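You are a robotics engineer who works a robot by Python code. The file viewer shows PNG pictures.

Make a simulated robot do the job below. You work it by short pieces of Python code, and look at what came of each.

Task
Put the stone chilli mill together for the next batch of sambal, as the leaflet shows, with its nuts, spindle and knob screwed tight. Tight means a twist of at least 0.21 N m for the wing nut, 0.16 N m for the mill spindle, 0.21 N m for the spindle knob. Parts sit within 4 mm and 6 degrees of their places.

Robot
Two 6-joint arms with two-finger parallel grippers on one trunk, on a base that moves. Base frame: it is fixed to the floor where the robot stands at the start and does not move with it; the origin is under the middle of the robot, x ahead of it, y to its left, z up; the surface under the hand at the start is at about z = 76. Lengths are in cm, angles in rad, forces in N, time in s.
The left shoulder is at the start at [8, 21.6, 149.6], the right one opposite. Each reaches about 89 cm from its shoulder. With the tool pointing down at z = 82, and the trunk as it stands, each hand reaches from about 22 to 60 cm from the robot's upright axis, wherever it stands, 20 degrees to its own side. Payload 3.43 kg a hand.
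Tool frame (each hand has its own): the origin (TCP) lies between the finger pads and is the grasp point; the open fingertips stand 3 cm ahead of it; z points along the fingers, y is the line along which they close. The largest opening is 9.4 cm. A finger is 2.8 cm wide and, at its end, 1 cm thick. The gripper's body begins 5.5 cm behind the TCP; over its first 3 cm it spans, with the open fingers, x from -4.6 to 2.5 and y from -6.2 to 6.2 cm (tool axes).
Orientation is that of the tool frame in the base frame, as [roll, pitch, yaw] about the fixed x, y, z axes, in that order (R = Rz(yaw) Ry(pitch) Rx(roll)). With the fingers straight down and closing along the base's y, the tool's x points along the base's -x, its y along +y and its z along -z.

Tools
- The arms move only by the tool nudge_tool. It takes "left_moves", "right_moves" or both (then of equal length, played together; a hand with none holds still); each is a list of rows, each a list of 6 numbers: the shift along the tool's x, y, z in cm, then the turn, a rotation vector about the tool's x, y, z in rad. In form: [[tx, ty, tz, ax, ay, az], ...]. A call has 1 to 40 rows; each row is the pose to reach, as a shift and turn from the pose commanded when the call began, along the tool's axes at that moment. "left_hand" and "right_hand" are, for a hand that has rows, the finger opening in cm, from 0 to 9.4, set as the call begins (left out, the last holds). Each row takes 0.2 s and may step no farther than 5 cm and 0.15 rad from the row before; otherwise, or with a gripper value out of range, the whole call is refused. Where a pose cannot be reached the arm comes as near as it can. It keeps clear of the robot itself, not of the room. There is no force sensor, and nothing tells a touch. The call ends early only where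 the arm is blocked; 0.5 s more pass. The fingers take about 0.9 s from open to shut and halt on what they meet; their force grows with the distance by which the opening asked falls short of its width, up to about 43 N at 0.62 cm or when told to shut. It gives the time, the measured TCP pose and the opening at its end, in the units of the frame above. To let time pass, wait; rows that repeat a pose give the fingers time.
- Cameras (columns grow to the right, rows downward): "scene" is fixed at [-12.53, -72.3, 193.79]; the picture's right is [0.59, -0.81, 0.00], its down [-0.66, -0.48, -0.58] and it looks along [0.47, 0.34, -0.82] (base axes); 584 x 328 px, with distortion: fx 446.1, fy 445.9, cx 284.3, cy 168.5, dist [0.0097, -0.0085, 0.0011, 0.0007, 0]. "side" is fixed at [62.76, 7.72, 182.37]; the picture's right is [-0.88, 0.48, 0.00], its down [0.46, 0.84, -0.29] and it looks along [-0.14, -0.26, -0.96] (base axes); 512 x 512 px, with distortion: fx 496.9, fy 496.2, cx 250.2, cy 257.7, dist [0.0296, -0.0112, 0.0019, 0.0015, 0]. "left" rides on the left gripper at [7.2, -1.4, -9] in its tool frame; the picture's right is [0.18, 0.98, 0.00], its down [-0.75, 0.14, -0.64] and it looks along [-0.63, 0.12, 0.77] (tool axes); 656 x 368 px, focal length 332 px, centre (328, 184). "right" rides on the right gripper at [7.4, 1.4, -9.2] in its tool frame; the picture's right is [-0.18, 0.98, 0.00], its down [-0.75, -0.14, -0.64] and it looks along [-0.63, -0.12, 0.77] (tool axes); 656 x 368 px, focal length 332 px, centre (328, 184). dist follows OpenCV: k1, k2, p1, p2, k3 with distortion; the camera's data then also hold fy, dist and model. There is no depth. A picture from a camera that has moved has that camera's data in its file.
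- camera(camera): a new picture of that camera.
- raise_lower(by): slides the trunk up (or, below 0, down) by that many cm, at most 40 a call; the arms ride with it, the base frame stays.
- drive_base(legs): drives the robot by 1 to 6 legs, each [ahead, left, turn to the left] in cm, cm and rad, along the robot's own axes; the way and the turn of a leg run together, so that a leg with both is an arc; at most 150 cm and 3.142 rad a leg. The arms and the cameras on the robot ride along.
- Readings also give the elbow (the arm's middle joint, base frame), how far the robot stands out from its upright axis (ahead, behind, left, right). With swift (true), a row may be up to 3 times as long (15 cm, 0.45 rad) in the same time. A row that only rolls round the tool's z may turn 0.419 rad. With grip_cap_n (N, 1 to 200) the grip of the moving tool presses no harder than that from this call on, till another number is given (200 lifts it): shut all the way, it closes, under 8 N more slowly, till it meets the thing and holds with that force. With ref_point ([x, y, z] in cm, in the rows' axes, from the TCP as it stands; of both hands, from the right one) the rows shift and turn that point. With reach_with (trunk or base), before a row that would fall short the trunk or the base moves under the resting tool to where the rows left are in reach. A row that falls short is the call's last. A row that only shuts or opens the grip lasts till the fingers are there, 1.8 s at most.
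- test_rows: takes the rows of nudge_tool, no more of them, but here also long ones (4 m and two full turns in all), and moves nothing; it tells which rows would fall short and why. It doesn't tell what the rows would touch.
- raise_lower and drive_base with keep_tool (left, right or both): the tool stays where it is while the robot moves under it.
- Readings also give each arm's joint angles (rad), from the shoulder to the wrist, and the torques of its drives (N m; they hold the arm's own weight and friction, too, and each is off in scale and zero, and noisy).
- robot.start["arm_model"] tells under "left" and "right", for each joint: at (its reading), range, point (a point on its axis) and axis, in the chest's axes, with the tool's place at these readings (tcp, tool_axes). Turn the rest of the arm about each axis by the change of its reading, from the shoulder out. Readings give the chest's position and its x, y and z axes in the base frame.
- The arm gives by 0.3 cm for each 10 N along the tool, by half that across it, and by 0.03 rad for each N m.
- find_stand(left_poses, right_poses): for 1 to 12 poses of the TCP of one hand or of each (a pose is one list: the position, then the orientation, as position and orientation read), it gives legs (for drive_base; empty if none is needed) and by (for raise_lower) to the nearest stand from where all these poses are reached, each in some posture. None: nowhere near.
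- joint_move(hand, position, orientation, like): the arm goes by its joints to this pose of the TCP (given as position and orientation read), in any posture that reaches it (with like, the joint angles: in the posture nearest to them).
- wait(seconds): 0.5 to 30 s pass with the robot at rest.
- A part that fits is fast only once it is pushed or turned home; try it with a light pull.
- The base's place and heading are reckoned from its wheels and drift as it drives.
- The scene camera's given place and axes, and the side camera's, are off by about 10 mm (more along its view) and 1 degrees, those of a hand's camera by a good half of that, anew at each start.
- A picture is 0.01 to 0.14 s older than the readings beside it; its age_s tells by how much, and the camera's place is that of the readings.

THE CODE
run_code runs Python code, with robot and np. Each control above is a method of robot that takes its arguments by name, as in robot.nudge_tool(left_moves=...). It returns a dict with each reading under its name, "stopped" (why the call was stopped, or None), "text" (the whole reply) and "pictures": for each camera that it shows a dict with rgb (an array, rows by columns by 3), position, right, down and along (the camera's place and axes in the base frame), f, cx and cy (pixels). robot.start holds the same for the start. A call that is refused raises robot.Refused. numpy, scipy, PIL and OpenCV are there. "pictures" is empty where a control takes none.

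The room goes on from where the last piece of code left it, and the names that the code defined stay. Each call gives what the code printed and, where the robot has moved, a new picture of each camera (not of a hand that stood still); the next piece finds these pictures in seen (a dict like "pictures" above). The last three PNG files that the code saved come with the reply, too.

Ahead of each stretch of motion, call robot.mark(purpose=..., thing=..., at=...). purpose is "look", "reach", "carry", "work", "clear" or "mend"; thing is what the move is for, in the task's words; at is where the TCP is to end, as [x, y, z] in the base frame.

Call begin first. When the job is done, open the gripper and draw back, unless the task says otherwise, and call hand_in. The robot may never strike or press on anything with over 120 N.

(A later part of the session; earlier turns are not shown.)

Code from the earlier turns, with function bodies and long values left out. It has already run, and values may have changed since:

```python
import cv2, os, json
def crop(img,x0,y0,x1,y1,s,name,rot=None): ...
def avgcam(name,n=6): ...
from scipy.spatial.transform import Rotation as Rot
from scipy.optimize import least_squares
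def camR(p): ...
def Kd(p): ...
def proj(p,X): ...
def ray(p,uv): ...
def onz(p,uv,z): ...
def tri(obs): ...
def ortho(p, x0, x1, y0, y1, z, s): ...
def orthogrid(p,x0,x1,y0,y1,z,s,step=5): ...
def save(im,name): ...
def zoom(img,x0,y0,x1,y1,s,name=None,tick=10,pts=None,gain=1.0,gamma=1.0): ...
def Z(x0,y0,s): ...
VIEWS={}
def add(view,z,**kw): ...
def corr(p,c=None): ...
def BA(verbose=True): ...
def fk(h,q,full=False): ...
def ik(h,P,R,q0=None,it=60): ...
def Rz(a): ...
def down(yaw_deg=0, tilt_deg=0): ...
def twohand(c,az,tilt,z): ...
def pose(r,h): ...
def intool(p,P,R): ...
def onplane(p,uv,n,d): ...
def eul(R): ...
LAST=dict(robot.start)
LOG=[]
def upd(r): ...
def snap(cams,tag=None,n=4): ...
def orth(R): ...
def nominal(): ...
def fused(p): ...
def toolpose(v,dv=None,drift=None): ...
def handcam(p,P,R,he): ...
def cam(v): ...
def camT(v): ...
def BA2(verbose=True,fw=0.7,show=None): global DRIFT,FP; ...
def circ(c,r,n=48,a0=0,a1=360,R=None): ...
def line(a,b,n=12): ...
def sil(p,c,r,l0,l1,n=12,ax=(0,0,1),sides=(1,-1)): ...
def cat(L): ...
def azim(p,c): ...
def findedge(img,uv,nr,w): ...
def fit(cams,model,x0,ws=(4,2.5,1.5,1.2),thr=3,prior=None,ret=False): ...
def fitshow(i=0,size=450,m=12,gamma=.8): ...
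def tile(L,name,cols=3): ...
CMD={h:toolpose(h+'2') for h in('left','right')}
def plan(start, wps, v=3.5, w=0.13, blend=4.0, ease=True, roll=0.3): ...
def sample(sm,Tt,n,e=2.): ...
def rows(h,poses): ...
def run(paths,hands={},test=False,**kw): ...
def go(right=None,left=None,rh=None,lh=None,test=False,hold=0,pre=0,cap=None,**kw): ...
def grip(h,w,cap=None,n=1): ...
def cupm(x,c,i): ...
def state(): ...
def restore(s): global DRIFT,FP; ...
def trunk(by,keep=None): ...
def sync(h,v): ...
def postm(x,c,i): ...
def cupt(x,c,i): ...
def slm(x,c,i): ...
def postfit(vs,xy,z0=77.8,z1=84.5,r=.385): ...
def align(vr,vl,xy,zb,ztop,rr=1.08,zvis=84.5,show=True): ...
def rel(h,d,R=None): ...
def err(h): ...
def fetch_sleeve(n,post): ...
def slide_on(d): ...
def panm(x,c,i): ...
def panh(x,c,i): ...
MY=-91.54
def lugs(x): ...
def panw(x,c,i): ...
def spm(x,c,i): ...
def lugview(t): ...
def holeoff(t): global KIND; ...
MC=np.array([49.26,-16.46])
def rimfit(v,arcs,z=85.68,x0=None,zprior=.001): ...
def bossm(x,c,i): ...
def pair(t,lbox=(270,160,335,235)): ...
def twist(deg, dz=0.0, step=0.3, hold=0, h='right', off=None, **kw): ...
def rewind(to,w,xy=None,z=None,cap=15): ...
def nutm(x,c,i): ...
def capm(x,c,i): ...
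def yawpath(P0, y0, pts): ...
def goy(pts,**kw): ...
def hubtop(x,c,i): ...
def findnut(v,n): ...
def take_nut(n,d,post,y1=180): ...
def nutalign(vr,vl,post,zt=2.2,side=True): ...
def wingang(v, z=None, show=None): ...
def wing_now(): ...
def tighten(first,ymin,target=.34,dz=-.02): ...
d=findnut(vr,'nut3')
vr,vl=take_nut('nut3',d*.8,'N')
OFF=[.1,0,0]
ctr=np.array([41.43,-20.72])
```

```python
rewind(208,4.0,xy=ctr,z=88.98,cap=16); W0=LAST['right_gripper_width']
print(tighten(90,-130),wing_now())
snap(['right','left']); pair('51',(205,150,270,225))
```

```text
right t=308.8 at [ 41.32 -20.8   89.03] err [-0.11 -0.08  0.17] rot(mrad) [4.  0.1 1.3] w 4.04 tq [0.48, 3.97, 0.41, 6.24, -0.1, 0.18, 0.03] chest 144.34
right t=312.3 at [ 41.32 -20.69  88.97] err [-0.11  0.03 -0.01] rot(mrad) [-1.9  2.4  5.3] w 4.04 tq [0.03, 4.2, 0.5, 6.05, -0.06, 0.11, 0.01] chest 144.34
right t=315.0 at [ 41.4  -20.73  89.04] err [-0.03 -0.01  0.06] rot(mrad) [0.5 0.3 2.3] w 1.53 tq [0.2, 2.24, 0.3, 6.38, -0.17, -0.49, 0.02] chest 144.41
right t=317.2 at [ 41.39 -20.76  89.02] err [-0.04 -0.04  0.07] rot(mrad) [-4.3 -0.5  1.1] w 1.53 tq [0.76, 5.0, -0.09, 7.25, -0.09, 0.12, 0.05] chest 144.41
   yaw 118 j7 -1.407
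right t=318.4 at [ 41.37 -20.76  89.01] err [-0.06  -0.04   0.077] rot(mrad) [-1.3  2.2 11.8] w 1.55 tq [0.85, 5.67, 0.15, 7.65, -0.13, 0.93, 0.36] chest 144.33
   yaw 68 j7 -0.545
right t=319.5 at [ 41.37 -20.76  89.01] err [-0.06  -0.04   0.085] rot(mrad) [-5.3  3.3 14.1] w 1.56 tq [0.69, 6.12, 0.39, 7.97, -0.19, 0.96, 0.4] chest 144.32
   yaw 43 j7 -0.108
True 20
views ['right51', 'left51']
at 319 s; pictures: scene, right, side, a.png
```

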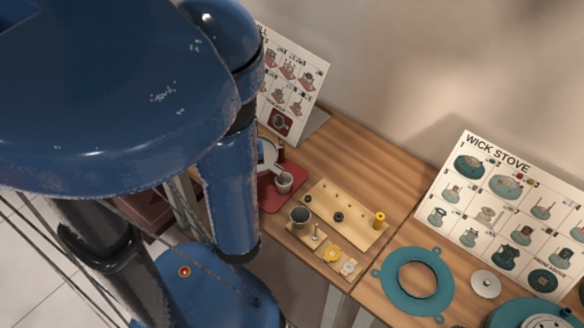

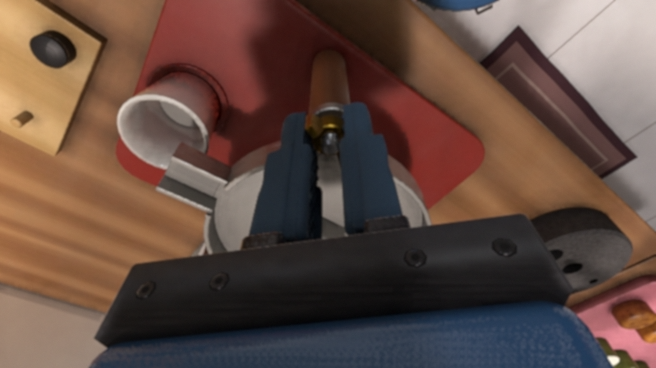

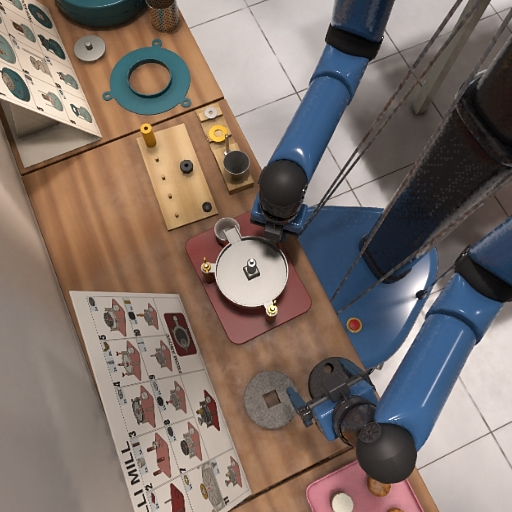

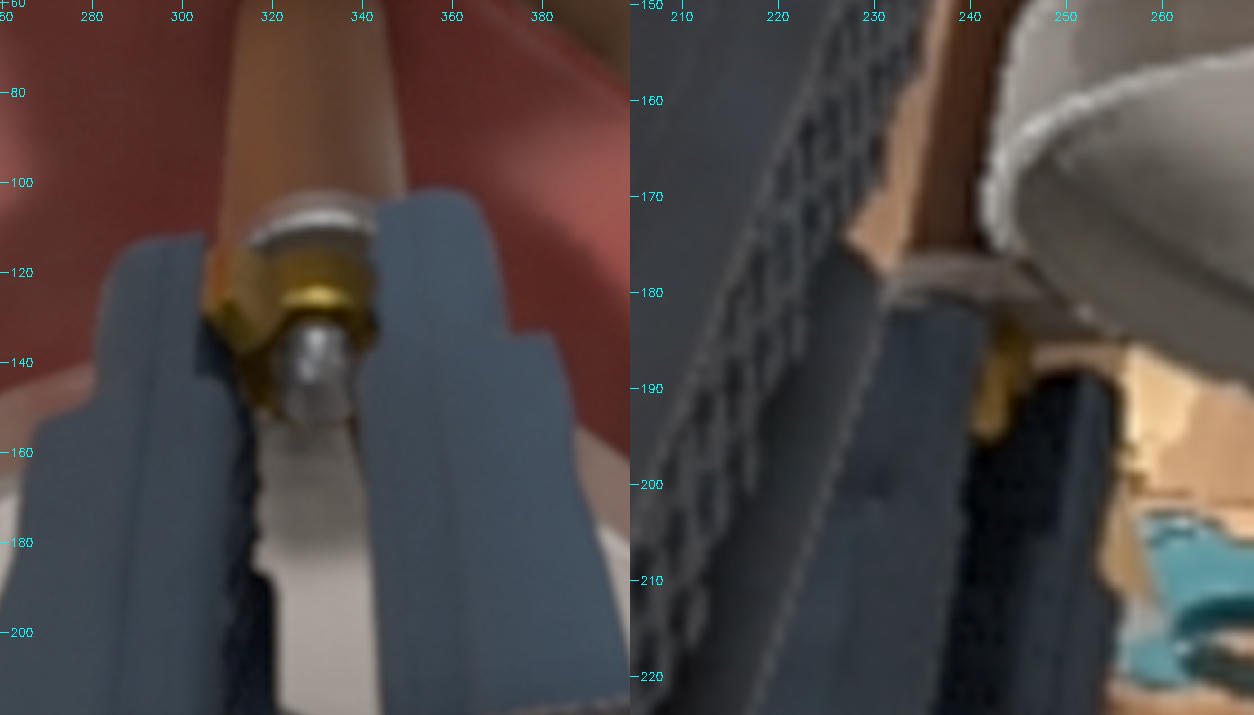

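```python
nominal()
def sq(C,h,yaw,n=6):
    Q=Rz(np.radians(yaw)); P=[C+Q@np.array([a*h,b*h,0]) for a,b in((1,1),(-1,1),(-1,-1),(1,-1))]
    return cat([line(P[i]+(P[(i+1)%4]-P[i])*.15,P[i]+(P[(i+1)%4]-P[i])*.85,n) for i in range(4)])
def bedm(x,c,i):
    a=azim(c,x[:3]); return cat([circ(x[:3],x[3],48),sq(x[:3],x[4],x[5]),circ([x[0],x[1],x[6]],x[3],10,a-40,a+40)])
vs=['right12','left0','side0']
x=fit([cam(v) for v in vs],bedm,[57.4,7.0,78.9,5.5,1.37,-5.5,76.1],ws=(3,1.5,1.)); print('bed',x,fit.info); BED=x; ims=[fitshow(i) for i in range(3)]
c=cam('side0'); zz=Z(230,340,9); H=onz(c,[zz(972,403),zz(889,253),zz(1063,572)],79.3); print(H)
def runm(x,c,i):
    a=azim(c,x[:3]); u=np.array([np.cos(np.radians(x[5])),np.sin(np.radians(x[5])),0])
    return cat([circ(x[:3],x[3],48),circ(x[:3],x[4],16),circ(x[:3]-u*x[6],x[7],16),circ(x[:3]+u*x[8],x[9],10),circ([x[0],x[1],x[10]],x[3],10,a-40,a+40)])
vs=['right33','right34','side0']
x=fit([cam(v) for v in vs],runm,[*H[0],5.5,.95,87,3.7,1.0,4.1,.42,76.1],ws=(4,2,1.5,1.),thr=1.5); print('runner',x,fit.info); RUN=x; ims+=[fitshow(i,gamma=.6) for i in range(3)]
tile(ims,'a.png')
```

```text
bed [57.326  7.005 78.786  5.485  1.411 -5.585 76.266] n=231/246 med=0.22
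[[44.531 10.869 79.3  ]
 [44.471  7.245 79.3  ]
 [44.645 14.835 79.3  ]]
runner [44.522 10.774 79.157  5.474  0.953 84.883  3.347  0.996  4.498  0.359 76.258] n=250/300 med=0.19
at 319 s; pictures: a.png
```

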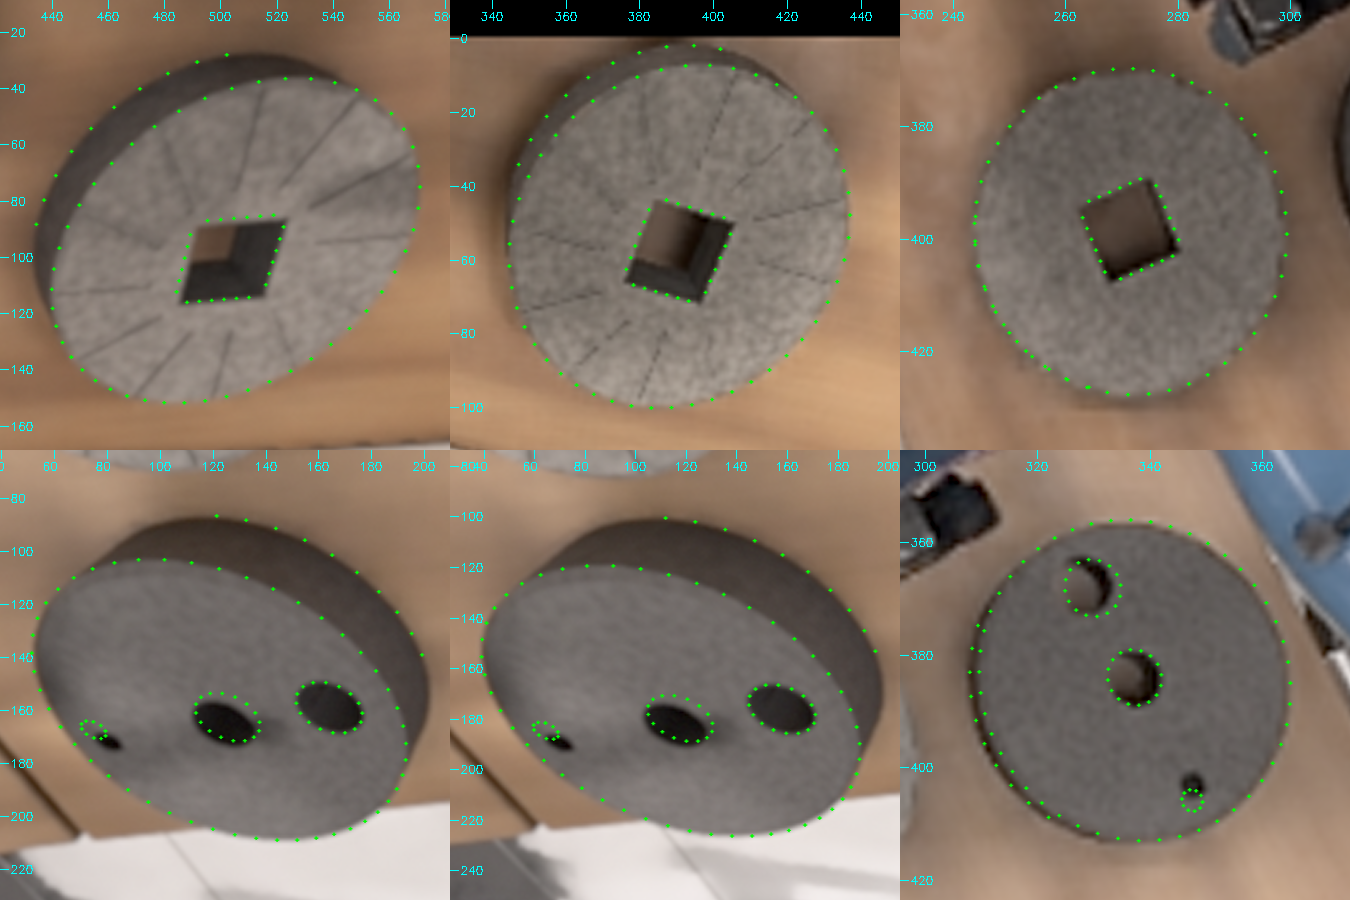

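```python
WV=6.0; TILT=8.
def vpose(h,c,az,zc,out=0.,tilt=None,w=None):
    tilt=TILT if tilt is None else tilt; w=WV if w is None else w
    a=az+(90 if h=='left' else -90); u=np.array([np.cos(np.radians(a)),np.sin(np.radians(a)),0]); R=down(a-180,tilt)
    tip=np.array([c[0],c[1],zc])+u*(np.sqrt(5.5**2-w*w/4)+out); return tip-R@np.array([-1.37,0,3]),R
B=BED[:2]; AZ=-5.6
for cz in(144.3,147.5):
  for nm,c,az,zc in(('bed',B,AZ,77.9),('runner',RUN[:2],0,77.9),('over',MC,-2,95.3),('seat',MC,-2,86)):
    for h in('left','right'):
        P,R=vpose(h,c,az,zc); q,e=ik(h,P-[12.8,-15,cz],R); print(cz,nm,h,P.round(1),q.round(2),round(e,2))
sync('left','left51')
P=CMD['right'][0]; pre={h:vpose(h,B,AZ,81.5,1.0) for h in CMD}
wr=[([P[0],P[1],93.5],down(43),2.5),([42.5,-9,94],down(65,4)),([55,-1,92.5],down(84.4,8)),pre['right']+(2.2,)]
wl=[([54,14,94],down(-94,18)),pre['left']+(2.2,)]
go(right=wr,left=wl,test=True,blend=2)
go(right=wr+[vpose('right',B,AZ,77.9,-.5),vpose('right',B,AZ,90,-.5)],left=wl+[vpose('left',B,AZ,77.9,-.5),vpose('left',B,AZ,90,-.5)],test=True,blend=.5)
```

```text
144.3 bed left [57.9 13.4 80.7] [ 0.25  0.11  0.    1.33  0.13 -1.49 -1.93] 0.0
144.3 bed right [56.7  0.7 80.7] [-0.77  0.49  0.    0.77  0.1  -1.16 -0.74] 0.0
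144.3 runner left [44.5 17.2 80.7] [ 0.51 -0.21  0.    1.67  0.12 -1.53 -2.09] 0.0
144.3 runner right [44.5  4.4 80.7] [-1.01  0.31  0.    1.06  0.08 -1.25 -0.58] 0.0
144.3 over left [ 49.5 -10.1  98.1] [-0.45 -0.05  0.    2.07  0.14 -1.96 -1.1 ] 0.0
144.3 over right [ 49.  -22.8  98.1] [-0.37 -0.1   0.    2.12  0.14 -1.96 -1.11] 0.0
144.3 seat left [ 49.5 -10.1  88.8] [-0.45 -0.1   0.    1.83  0.13 -1.67 -1.14] 0.0
144.3 seat right [ 49.  -22.8  88.8] [-0.37 -0.15  0.    1.87  0.13 -1.67 -1.15] 0.0
147.5 bed left [57.9 13.4 80.7] [ 0.25  0.14  0.    1.19  0.13 -1.38 -1.95] 0.0
147.5 bed right [56.7  0.7 80.7] [-0.77  0.61  0.    0.45  0.11 -0.95 -0.77] 0.0
147.5 runner left [44.5 17.2 80.7] [ 0.51 -0.18  0.    1.55  0.12 -1.43 -2.11] 0.0
147.5 runner right [44.5  4.4 80.7] [-1.01  0.36  0.    0.88  0.08 -1.12 -0.59] 0.0
147.5 over left [ 49.5 -10.1  98.1] [-0.45 -0.08  0.    2.    0.13 -1.86 -1.12] 0.0
147.5 over right [ 49.  -22.8  98.1] [-0.37 -0.13  0.    2.04  0.13 -1.86 -1.13] 0.0
147.5 seat left [ 49.5 -10.1  88.8] [-0.45 -0.1   0.    1.72  0.13 -1.57 -1.16] 0.0
147.5 seat right [ 49.  -22.8  88.8] [-0.37 -0.15  0.    1.77  0.13 -1.57 -1.16] 0.0
16 rows: every row is in reach
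20 rows: every row is in reach
at 319 s; pictures: scene, side
```

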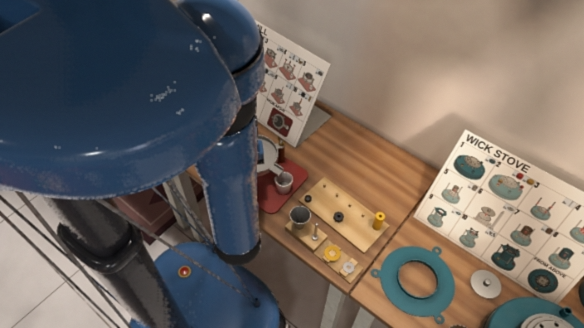

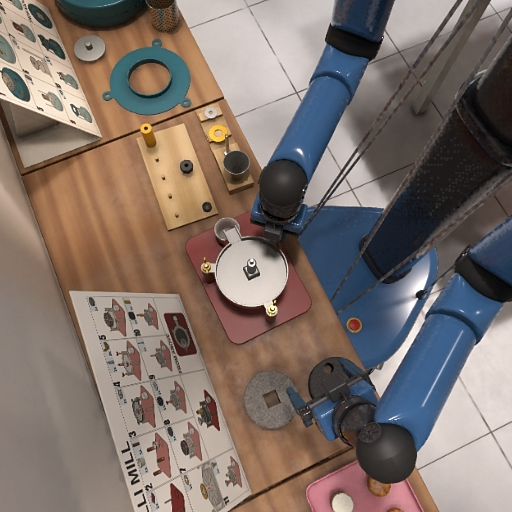

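```python
P=CMD['right'][0]
robot.mark(purpose='clear',thing='wing nut',at=[P[0],P[1],93.5])
grip('right',WV,cap=200)
robot.mark(purpose='reach',thing='bed stone',at=vpose('right',B,AZ,77.9)[0].tolist())
go(right=wr,left=wl,lh=WV,blend=2)
vr,vl,vs_=snap(['right','left','side'])
ims=[]
for v in(vr,vl):
    y=fit([cam(v)],lambda x,c,i:sq(np.r_[x[:2],78.79],x[2],x[3],8),[*B,1.39,AZ],ws=(3,1.5,1.)); print(v,y,fit.info); ims.append(fitshow(0,m=70))
tile(ims,'a.png')
```

```text
right t=321.2 at [ 41.42 -20.74  89.05] err [-0.01  -0.02   0.125] rot(mrad) [ 3.2 -1.1  1.1] w 6.0 tq [0.96, 3.97, 0.01, 5.96, -0.08, -0.13, 0.05] chest 144.33
left t=324.8 at [58.01 14.47 84.28] err [-0.037  0.116 -0.   ] rot(mrad) [-0.2  1.6 -2.3] w 6.02 tq [0.21, 11.21, -0.29, 6.98, 0.18, -0.33, 0.08] chest 144.33
right t=324.8 at [56.55 -0.3  84.34] err [-0.056  0.044  0.06 ] rot(mrad) [ 0.3 -0.6  0.5] w 6.0 tq [0.5, 15.67, 0.41, 6.54, -0.07, 0.13, 0.11] chest 144.33
views ['right52', 'left52', 'side52']
right52 [57.408  7.091  1.368 -5.402] n=32/32 med=0.09
left52 [57.316  6.801  1.392 -5.43 ] n=32/32 med=0.07
at 325 s; pictures: scene, right, left, side, a.png
```

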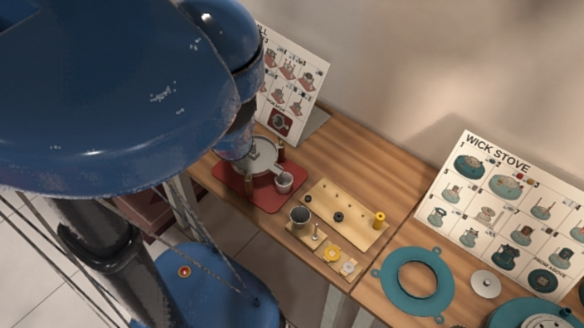

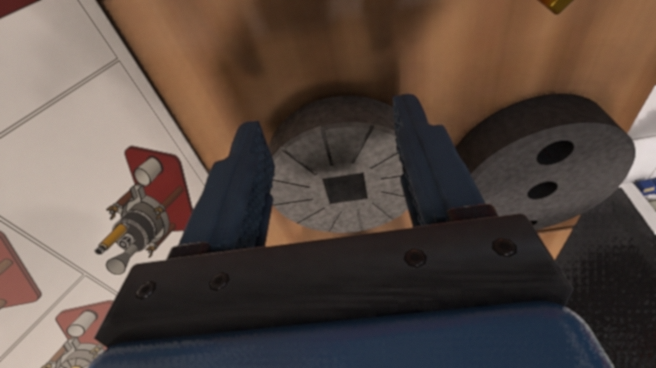

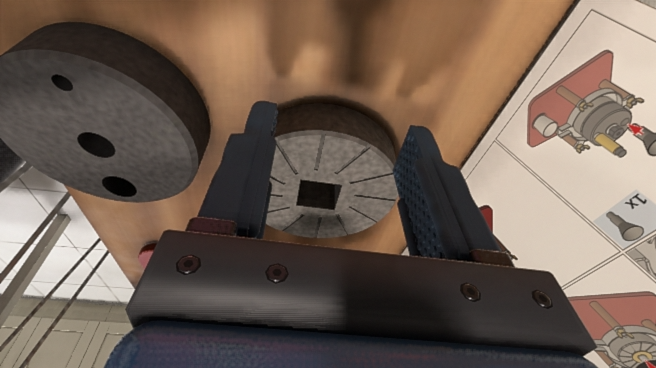

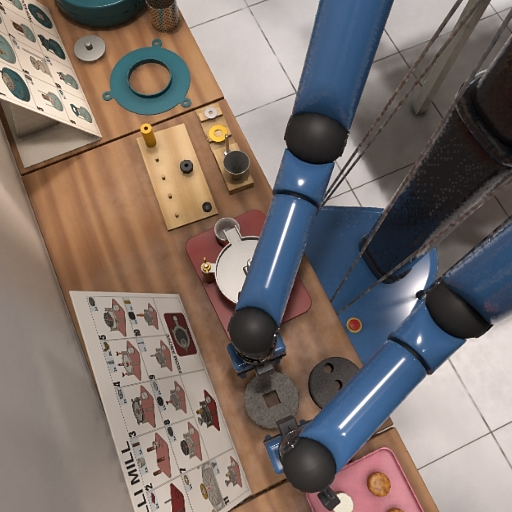

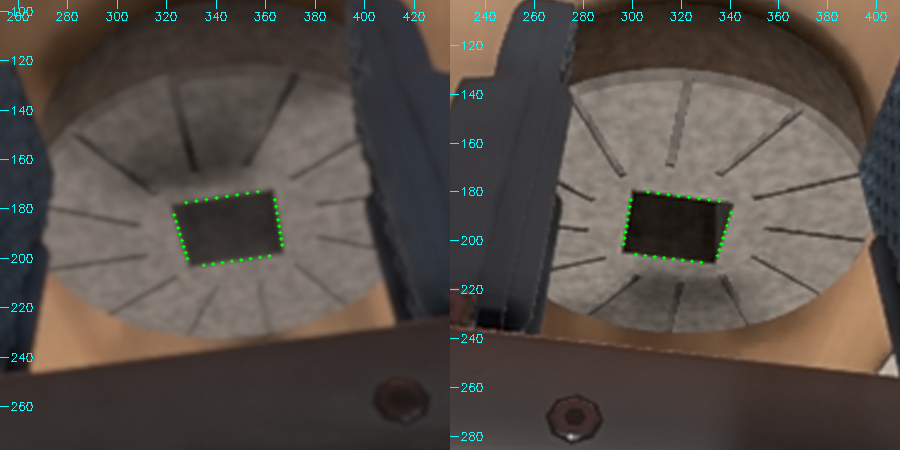

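```python
SIG=np.array([.3,.45,9,.25,.045,.09,.04])
def jac(h,q):
    p,r,pts,ax=fk(h,q,True); J=np.r_[np.cross(ax,p+3*r[:,2]-pts).T/100,ax.T]
    feats=[]
    for pt,n in((pts[3],2),(pts[5],4),(p,7),(p+5*r[:,0],7)):
        f=np.cross(ax,pt-pts)[:,2]/100; f[n:]=0; feats.append(f)
    return J,np.array(feats).T
GR={}
def gravfit(h,idx):
    A=[];b=[]
    for l in idx:
        J,F=jac(h,l[h+'_joint angles']); A.append(np.c_[F,np.eye(7)]/SIG[:,None]); b.append(np.array(l[h+'_joint torques'])/SIG)
    A=np.vstack(A); b=np.concatenate(b); x0=GR.get('right',np.zeros(11)).copy(); x0[4:]=0
    s=least_squares(lambda x:np.r_[A@x-b,(x[:4]-x0[:4])/(3 if h=='left' else 300),x[4:]/.3],x0,loss='cauchy'); GR[h]=s.x; print(h,s.x,np.median(np.abs(s.fun)))
gravfit('right',[l for l in LOG if l.get('right_gripper_width',0)>2.3 and abs(l['right_gripper_width']-2.55)>.011]); gravfit('left',[robot.start]+LOG[:12]+LOG[-3:])
def force(h,l=None):
    l=l or LAST; J,F=jac(h,l[h+'_joint angles']); t=np.array(l[h+'_joint torques'])-np.c_[F,np.eye(7)]@GR[h]
    return np.linalg.lstsq(J[:3].T/SIG[:,None],t/SIG,rcond=None)[0]   # force the hand puts on the thing
print(force('left'),force('right'))
B=np.array([57.36,6.95]); AZ=-5.4
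def both(wps,**kw): 
    r=go(**{h:[vpose(h,*a[:4])+tuple(a[4:]) for a in wps] for h in('left','right')},**kw)
    if not kw.get('test'): print('   F',force('left').round(1),force('right').round(1))
    return r
both([(B,AZ,78.0,.8,1.5),(B,AZ,78.0,-.25,.3)],blend=.5)
snap(['right','left'])
```

```text
right [31.876 18.976  0.24   0.624  0.492  0.566  0.012 -0.097 -0.056  0.116  0.034] 0.5246989437133325
left [31.305 17.269  6.266 -1.413 -0.121  0.083 -0.002 -0.151 -0.03  -0.184  0.014] 0.46778778422011813
[-0.255  0.035  1.005] [ 0.019 -0.121  0.744]
left t=326.5 at [58.06 13.37 80.8 ] err [0.123 0.313 0.02 ] rot(mrad) [ 5.8  1.  -8.8] w 6.0 tq [-3.86, 10.01, -0.22, 6.72, 1.45, -0.34, 0.18] chest 144.36
right t=326.5 at [56.78  0.7  80.82] err [-0.003 -0.143  0.04 ] rot(mrad) [-7.5  1.3 -5.9] w 6.06 tq [-3.92, 18.85, 0.24, 6.94, 0.84, 1.01, -0.14] chest 144.36
   F [ 1.1 -5.8 -0.6] [-0.2  6.4 -1.7]
views ['right53', 'left53']
at 327 s; pictures: scene, right, left, side
```

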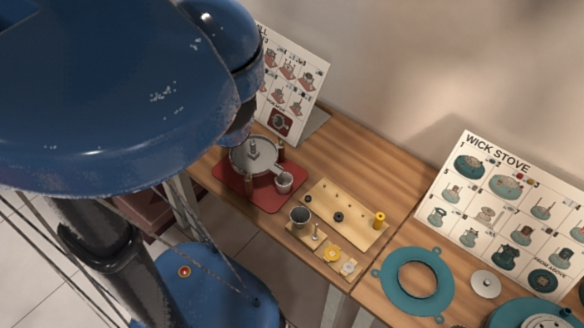

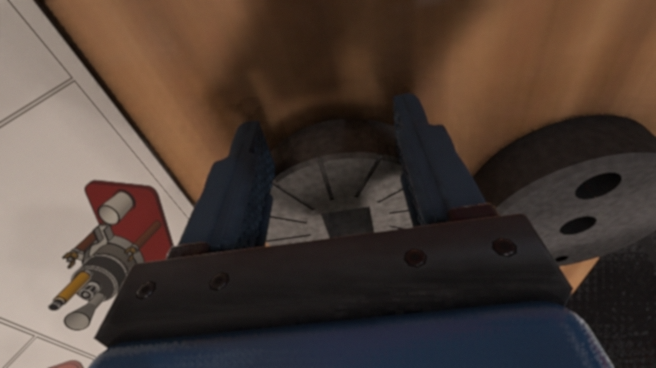

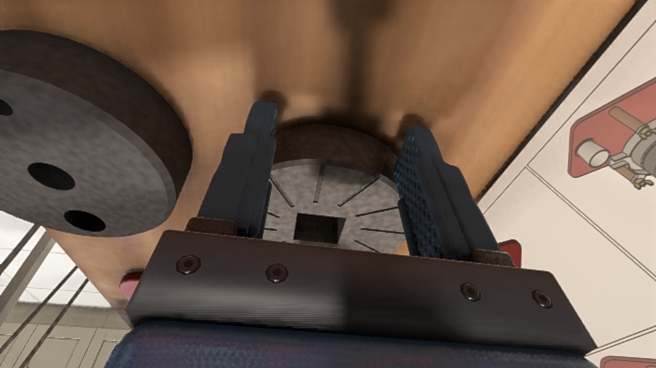

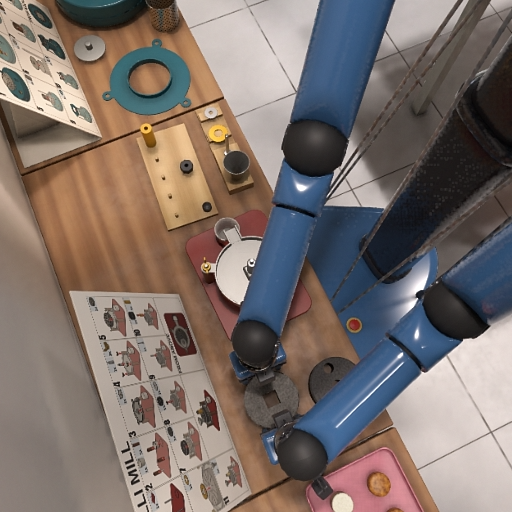

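```python
def wrench(h,l=None):
    l=l or LAST; J,F=jac(h,l[h+'_joint angles']); t=np.array(l[h+'_joint torques'])-np.c_[F,np.eye(7)]@GR[h]
    A=np.r_[J.T/SIG[:,None],np.c_[np.zeros((3,3)),np.diag([1/.15,1/.15,1/.5])]]
    return np.linalg.lstsq(A,np.r_[t/SIG,0,0,0],rcond=None)[0]
print(wrench('left'),wrench('right'))
both([(B,AZ,78.0,-.7,.2)])
print(wrench('left'),wrench('right'))
snap(['right','left'])
save(np.hstack([zoom(VIEWS[h+'54']['rgb'],225,80,445,260,3.2,None,tick=20,gamma=.6) for h in('left','right')]),'a.png')
```

```text
[ 1.147 -7.452 -0.223  0.428  0.047  0.133] [-1.586  7.778 -1.484 -0.334 -0.321  0.153]
left t=327.7 at [57.99 13.18 80.87] err [0.095 0.571 0.09 ] rot(mrad) [21.4 -3.6 -3.3] w 6.03 tq [-10.17, 8.3, -0.07, 5.14, 4.43, -1.82, 0.35] chest 144.34
right t=327.7 at [56.8   0.73 80.81] err [-0.025 -0.561  0.03 ] rot(mrad) [-15.3   4.   -0.6] w 6.07 tq [-6.26, 22.81, 0.01, 7.71, 1.67, 3.8, -0.03] chest 144.34
   F [ -1.6 -19.7   1.7] [  6.   18.7 -13. ]
[ -0.488 -22.606   1.753   0.739   0.33    0.247] [  4.741  20.62  -13.075  -0.476  -0.323   0.053]
views ['right54', 'left54']
at 328 s; pictures: scene, side, a.png
```

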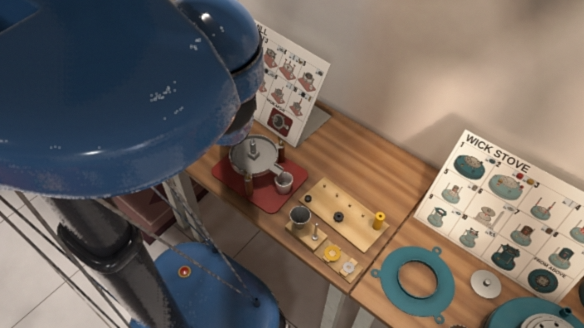

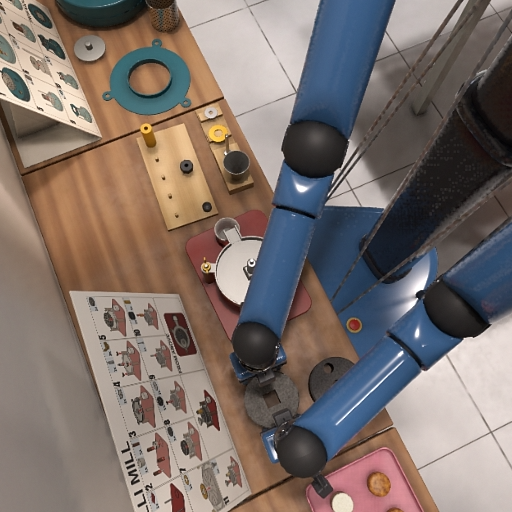

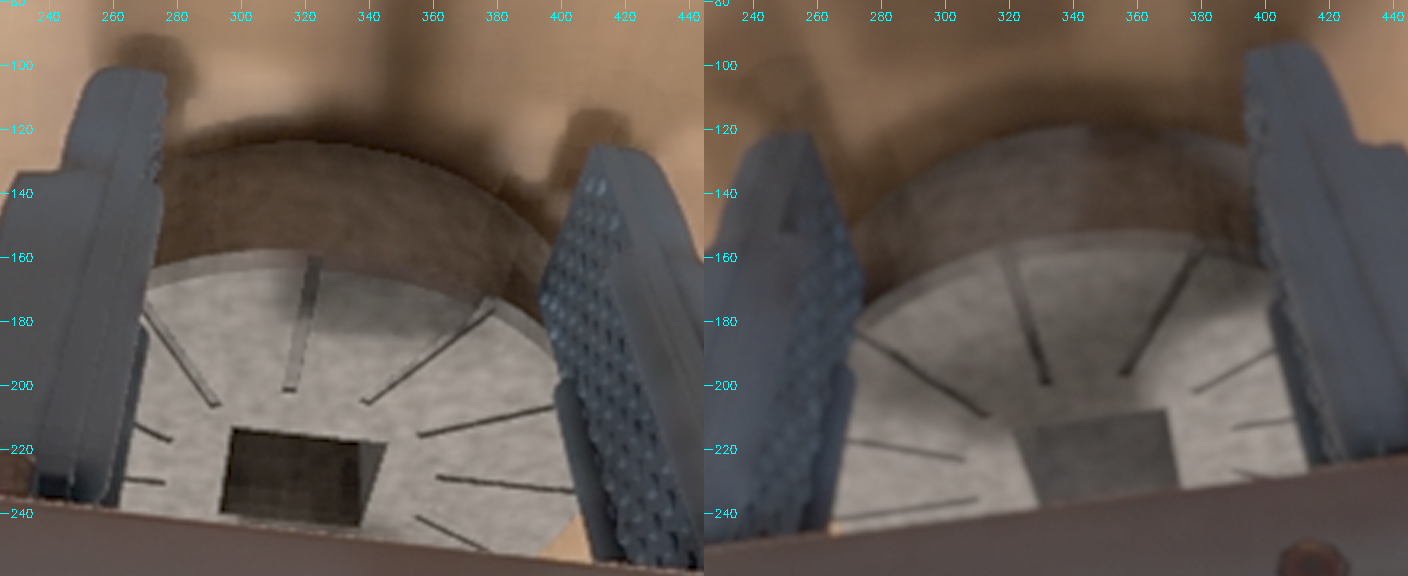

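```python
robot.mark(purpose='carry',thing='bed stone',at=vpose('right',MC,-2,86)[0].tolist())
trunk(3)
print(wrench('left'),wrench('right'))
vr,vl=snap(['right','left'])
def stonem(x,c,i):
    R=Rot.from_rotvec([x[3],x[4],0]).as_matrix()@Rz(np.radians(x[5])); C=x[:3]; s=1 if c['cam']=='left' else -1; h=1.385; f=lambda a,b,z=0:C+R@np.array([a,b,z])
    return cat([line(f(-1,s*h),f(1,s*h),8),line(f(h,s*1.1),f(h,-s*.3),6),line(f(-h,s*1.1),f(-h,-s*.3),6),circ(f(0,0,-TH),5.5,12,s*90-25,s*90+25,R),circ(f(0,0,0),x[6],12,s*90-24,s*90+24,R)])
TH=2.8
def stonefit(vr,vl,x0):
    x=fit([cam(vr),cam(vl)],stonem,x0,ws=(4,2,1.2,1.),thr=1.5,prior=[1,1,1,.1,.1,5,.05]); print('stone',x,fit.info); tile([fitshow(i,600,m=25,gamma=.6) for i in(0,1)],'a.png'); return x
x=stonefit('right54','left54',[*B,78.92,0,0,AZ,5.3]); ST0=x
x=stonefit(vr,vl,x+[0,0,2.9,0,0,0,0])
```

```text
left t=328.7 at [58.07 13.17 83.69] err [ 0.175  0.561 -0.09 ] rot [20.8  0.5 -7.9] w 6.04 chest 147.32
right t=328.7 at [56.7   0.64 83.28] err [-0.125 -0.651 -0.5  ] rot [-26.    8.1  -4.3] w 6.07 chest 147.32
[  0.318 -17.089   4.033   0.488   0.166   0.253] [ 1.791 19.203 -2.351 -0.501 -0.389  0.061]
views ['right55', 'left55']
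stone [57.378  7.041 78.989 -0.001  0.002 -4.641  5.301] n=82/88 med=0.16
stone [57.313  6.856 81.696 -0.033  0.034 -6.132  5.05 ] n=67/88 med=0.16
at 329 s; pictures: scene, right, left, side, a.png
```

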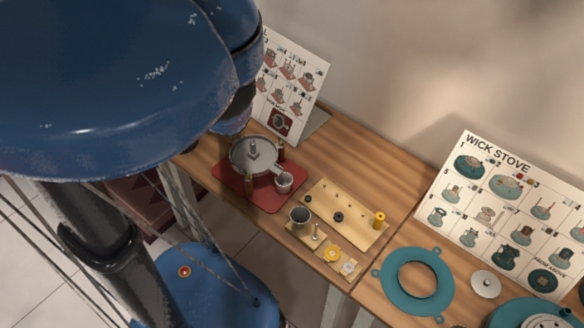

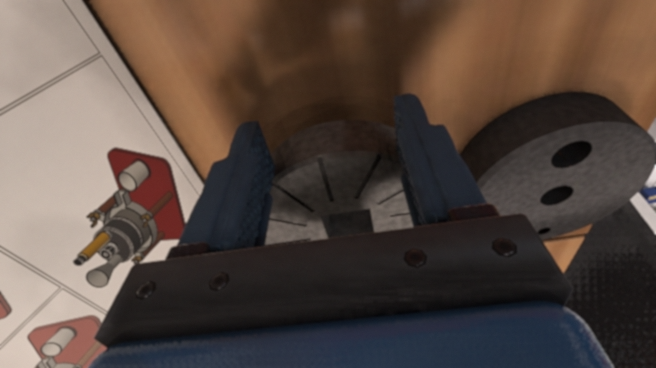

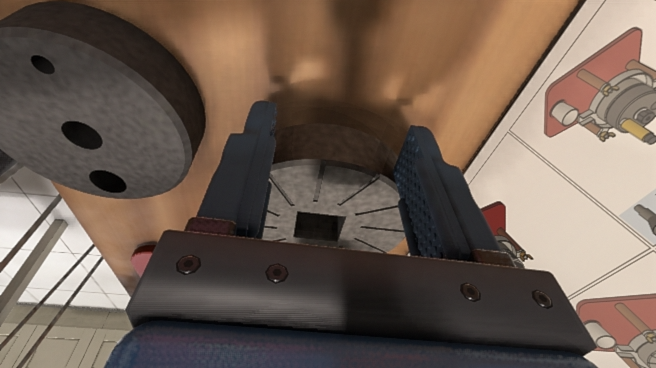

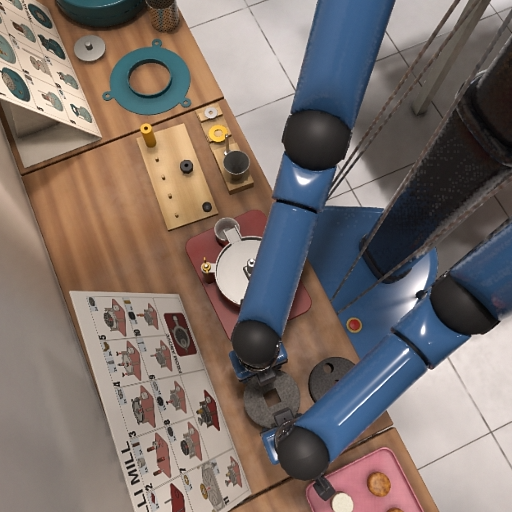

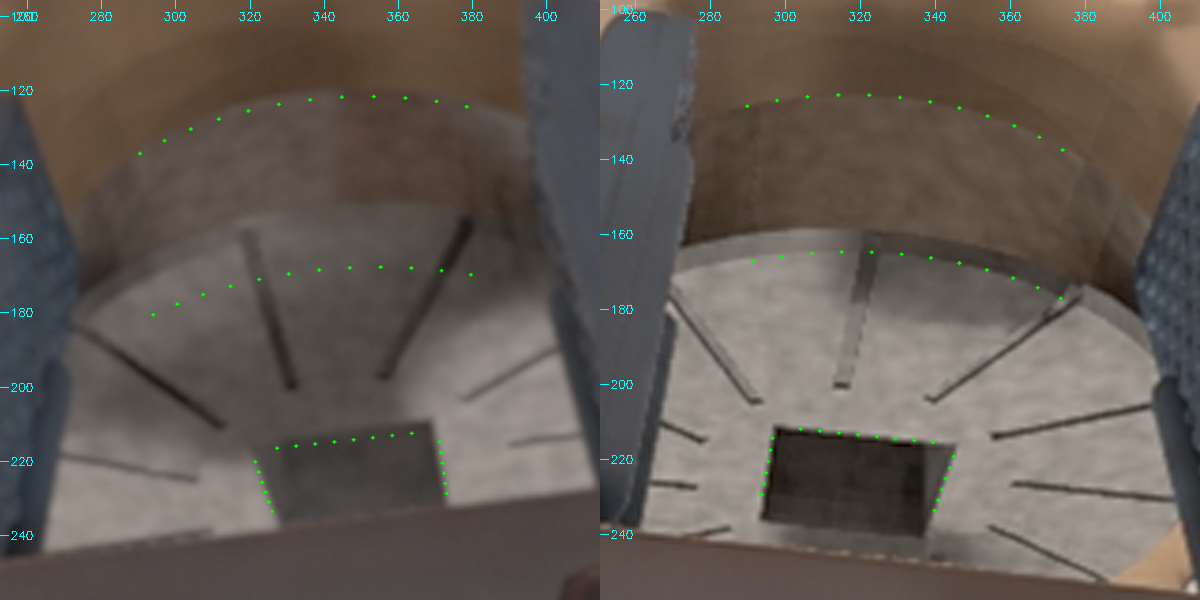

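```python
import inspect
v=snap(['scene','side','left','right'])
tile([VIEWS[k]['rgb'] for k in v[2:]],'a.png')
save(cv2.resize(VIEWS[v[1]]['rgb'],None,fx=2,fy=2,interpolation=cv2.INTER_CUBIC),'b.png')
save(cv2.resize(VIEWS[v[0]]['rgb'],None,fx=2,fy=2,interpolation=cv2.INTER_CUBIC),'c.png')
print(CMD['left'][0],CMD['right'][0],MC,B,AZ,LAST['chest position'])
```

```text
views ['scene56', 'side56', 'left56', 'right56']
[57.895 12.609 83.78 ] [56.825  1.291 83.78 ] [ 49.26 -16.46] [57.36  6.95] -5.4 [12.97, -14.84, 147.32]
at 329 s; pictures: a.png, b.png, c.png
```

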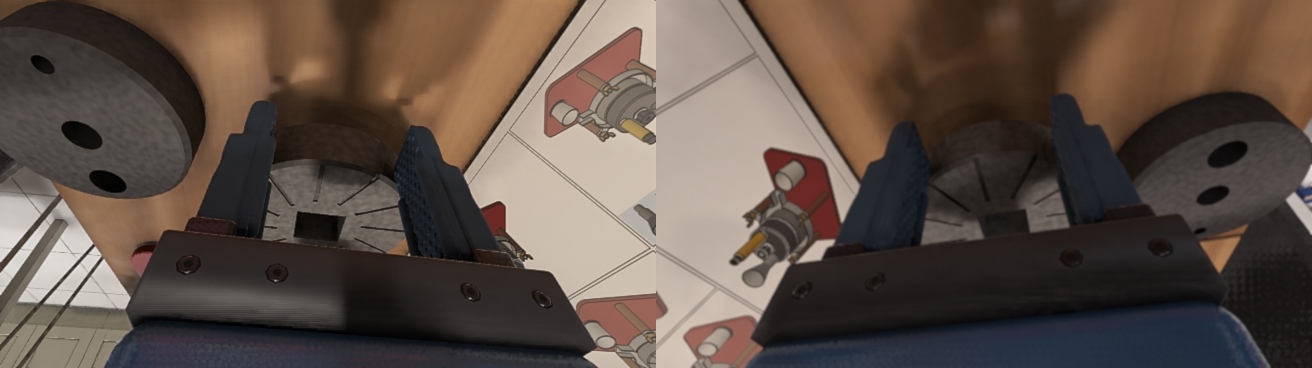

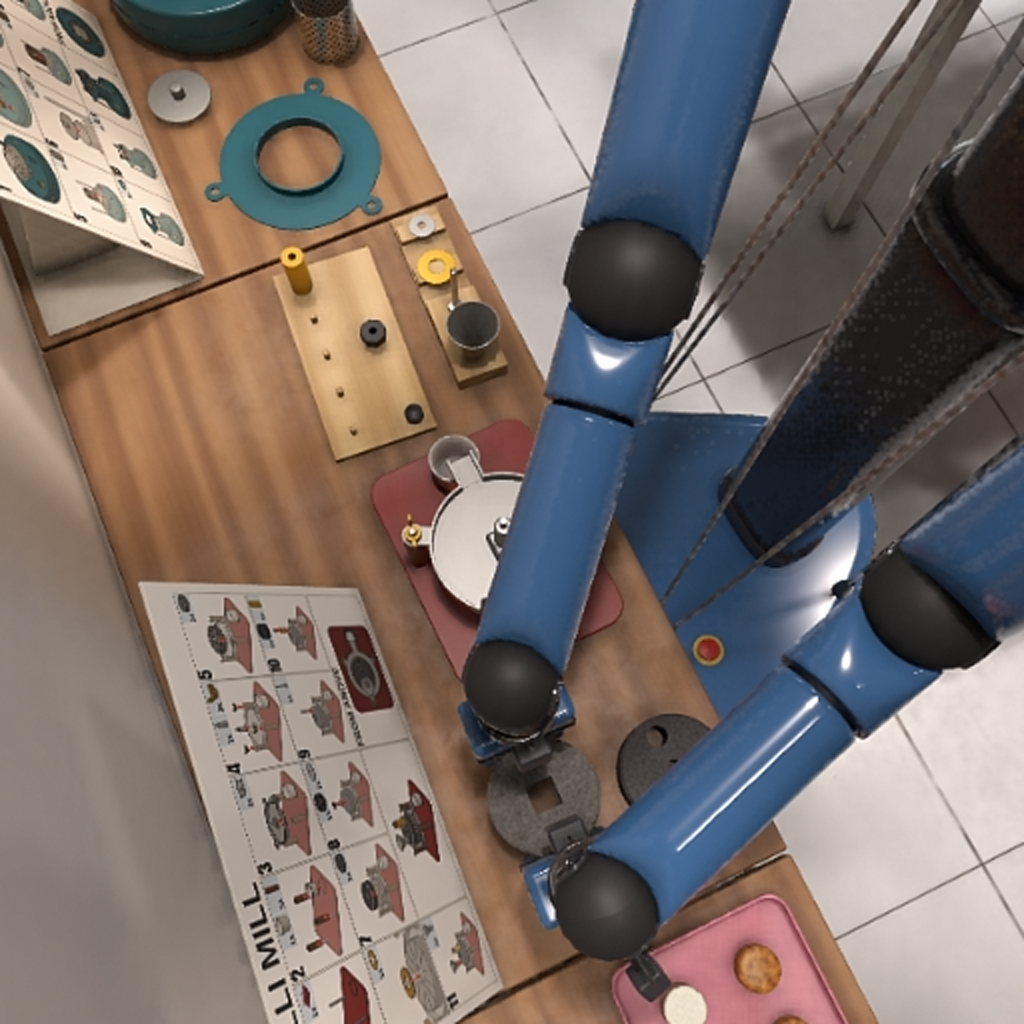

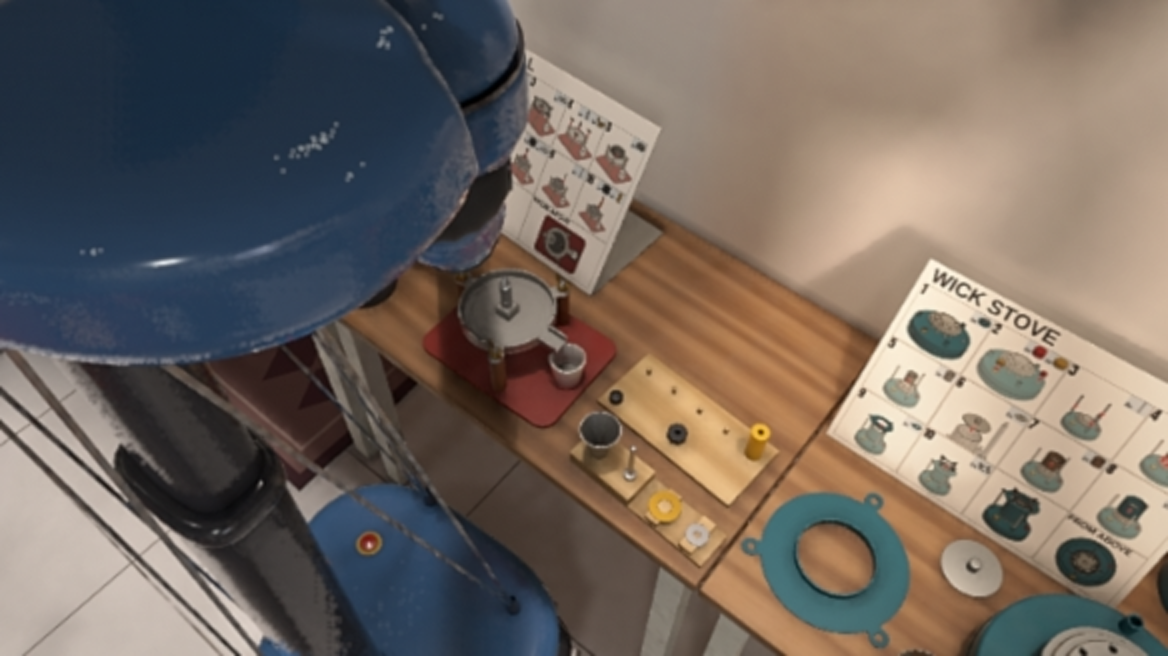

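```python
DZ={'left':0.,'right':0.}
def both(wps,dz=None,**kw):
    if dz is not None and not kw.get('test'): DZ.update(dz)
    d=dict(DZ); d.update(dz or {})
    r=go(**{h:[vpose(h,a[0],a[1],a[2]+d[h],a[3])+tuple(a[4:]) for a in wps] for h in('left','right')},**kw)
    if not kw.get('test'): print('   F',force('left').round(1),force('right').round(1))
    return r
B=np.array(B); MC=np.array(MC)
wp=[(B+[-1,-1.5],-5,91.5,-.7),(B+.45*(MC-B),-4,95.6,-.7),(MC,-2.5,95.6,-.7)]
both(wp,dz={'right':.25},v=1.6,test=True)
print(err('left'),err('right'),force('left'),force('right'),MY)
print(LAST['left_joint angles'],LAST['right_joint angles'])
```

```text
24 rows: every row is in reach
[ 0.175  0.561 -0.09 ] [-0.125 -0.651 -0.5  ] [ -0.195 -15.193   3.851] [ 3.343 17.203 -2.409] -91.54
[0.237, 0.101, 0.0, 1.349, 0.113, -1.492, -1.92] [-0.773, 0.517, 0.0, 0.723, 0.082, -1.155, -0.73]
at 329 s; pictures: scene, side
```

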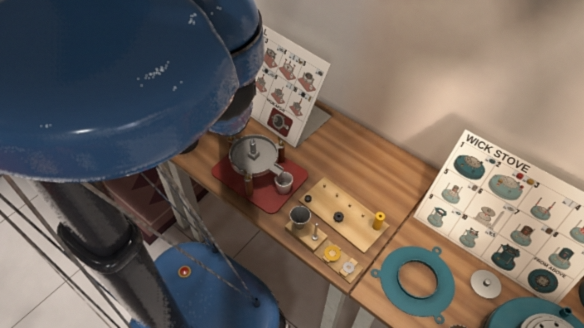

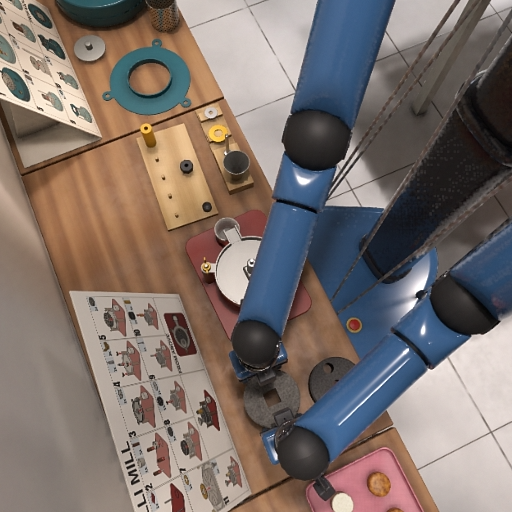

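```python
robot.mark(purpose='carry',thing='bed stone',at=[49.3,-22.1,89.0])
both(wp[:2],dz={'right':.25},v=1.6)
v=snap(['left','right','side','scene'])
tile([VIEWS[k]['rgb'] for k in v[:2]],'b.png')
a=zoom(VIEWS['left56']['rgb'],240,90,440,260,3,None,gamma=.6); b=zoom(VIEWS[v[0]]['rgb'],240,90,440,260,3,None,gamma=.6)
c=zoom(VIEWS['right56']['rgb'],240,90,440,260,3,None,gamma=.6); d=zoom(VIEWS[v[1]]['rgb'],240,90,440,260,3,None,gamma=.6)
tile([a,b,c,d],'a.png',2)
```

```text
left t=332.5 at [54.23  2.55 98.28] err [ 0.119  0.464 -0.1  ] rot(mrad) [22.5 -2.2 -1.9] w 6.06 tq [-6.85, 8.79, -0.18, 7.97, 3.89, -0.04, 0.11] chest 147.33
right t=332.5 at [53.25 -9.87 98.41] err [-0.069 -0.615 -0.22 ] rot(mrad) [-28.6   1.4  -1.5] w 6.1 tq [-6.34, 19.02, 0.52, 8.47, 2.31, 4.14, 0.21] chest 147.33
   F [ -1.  -16.9   3.4] [ 6.6 19.5 -2.3]
views ['left57', 'right57', 'side57', 'scene57']
at 333 s; pictures: scene, right, left, side, b.png, a.png
```

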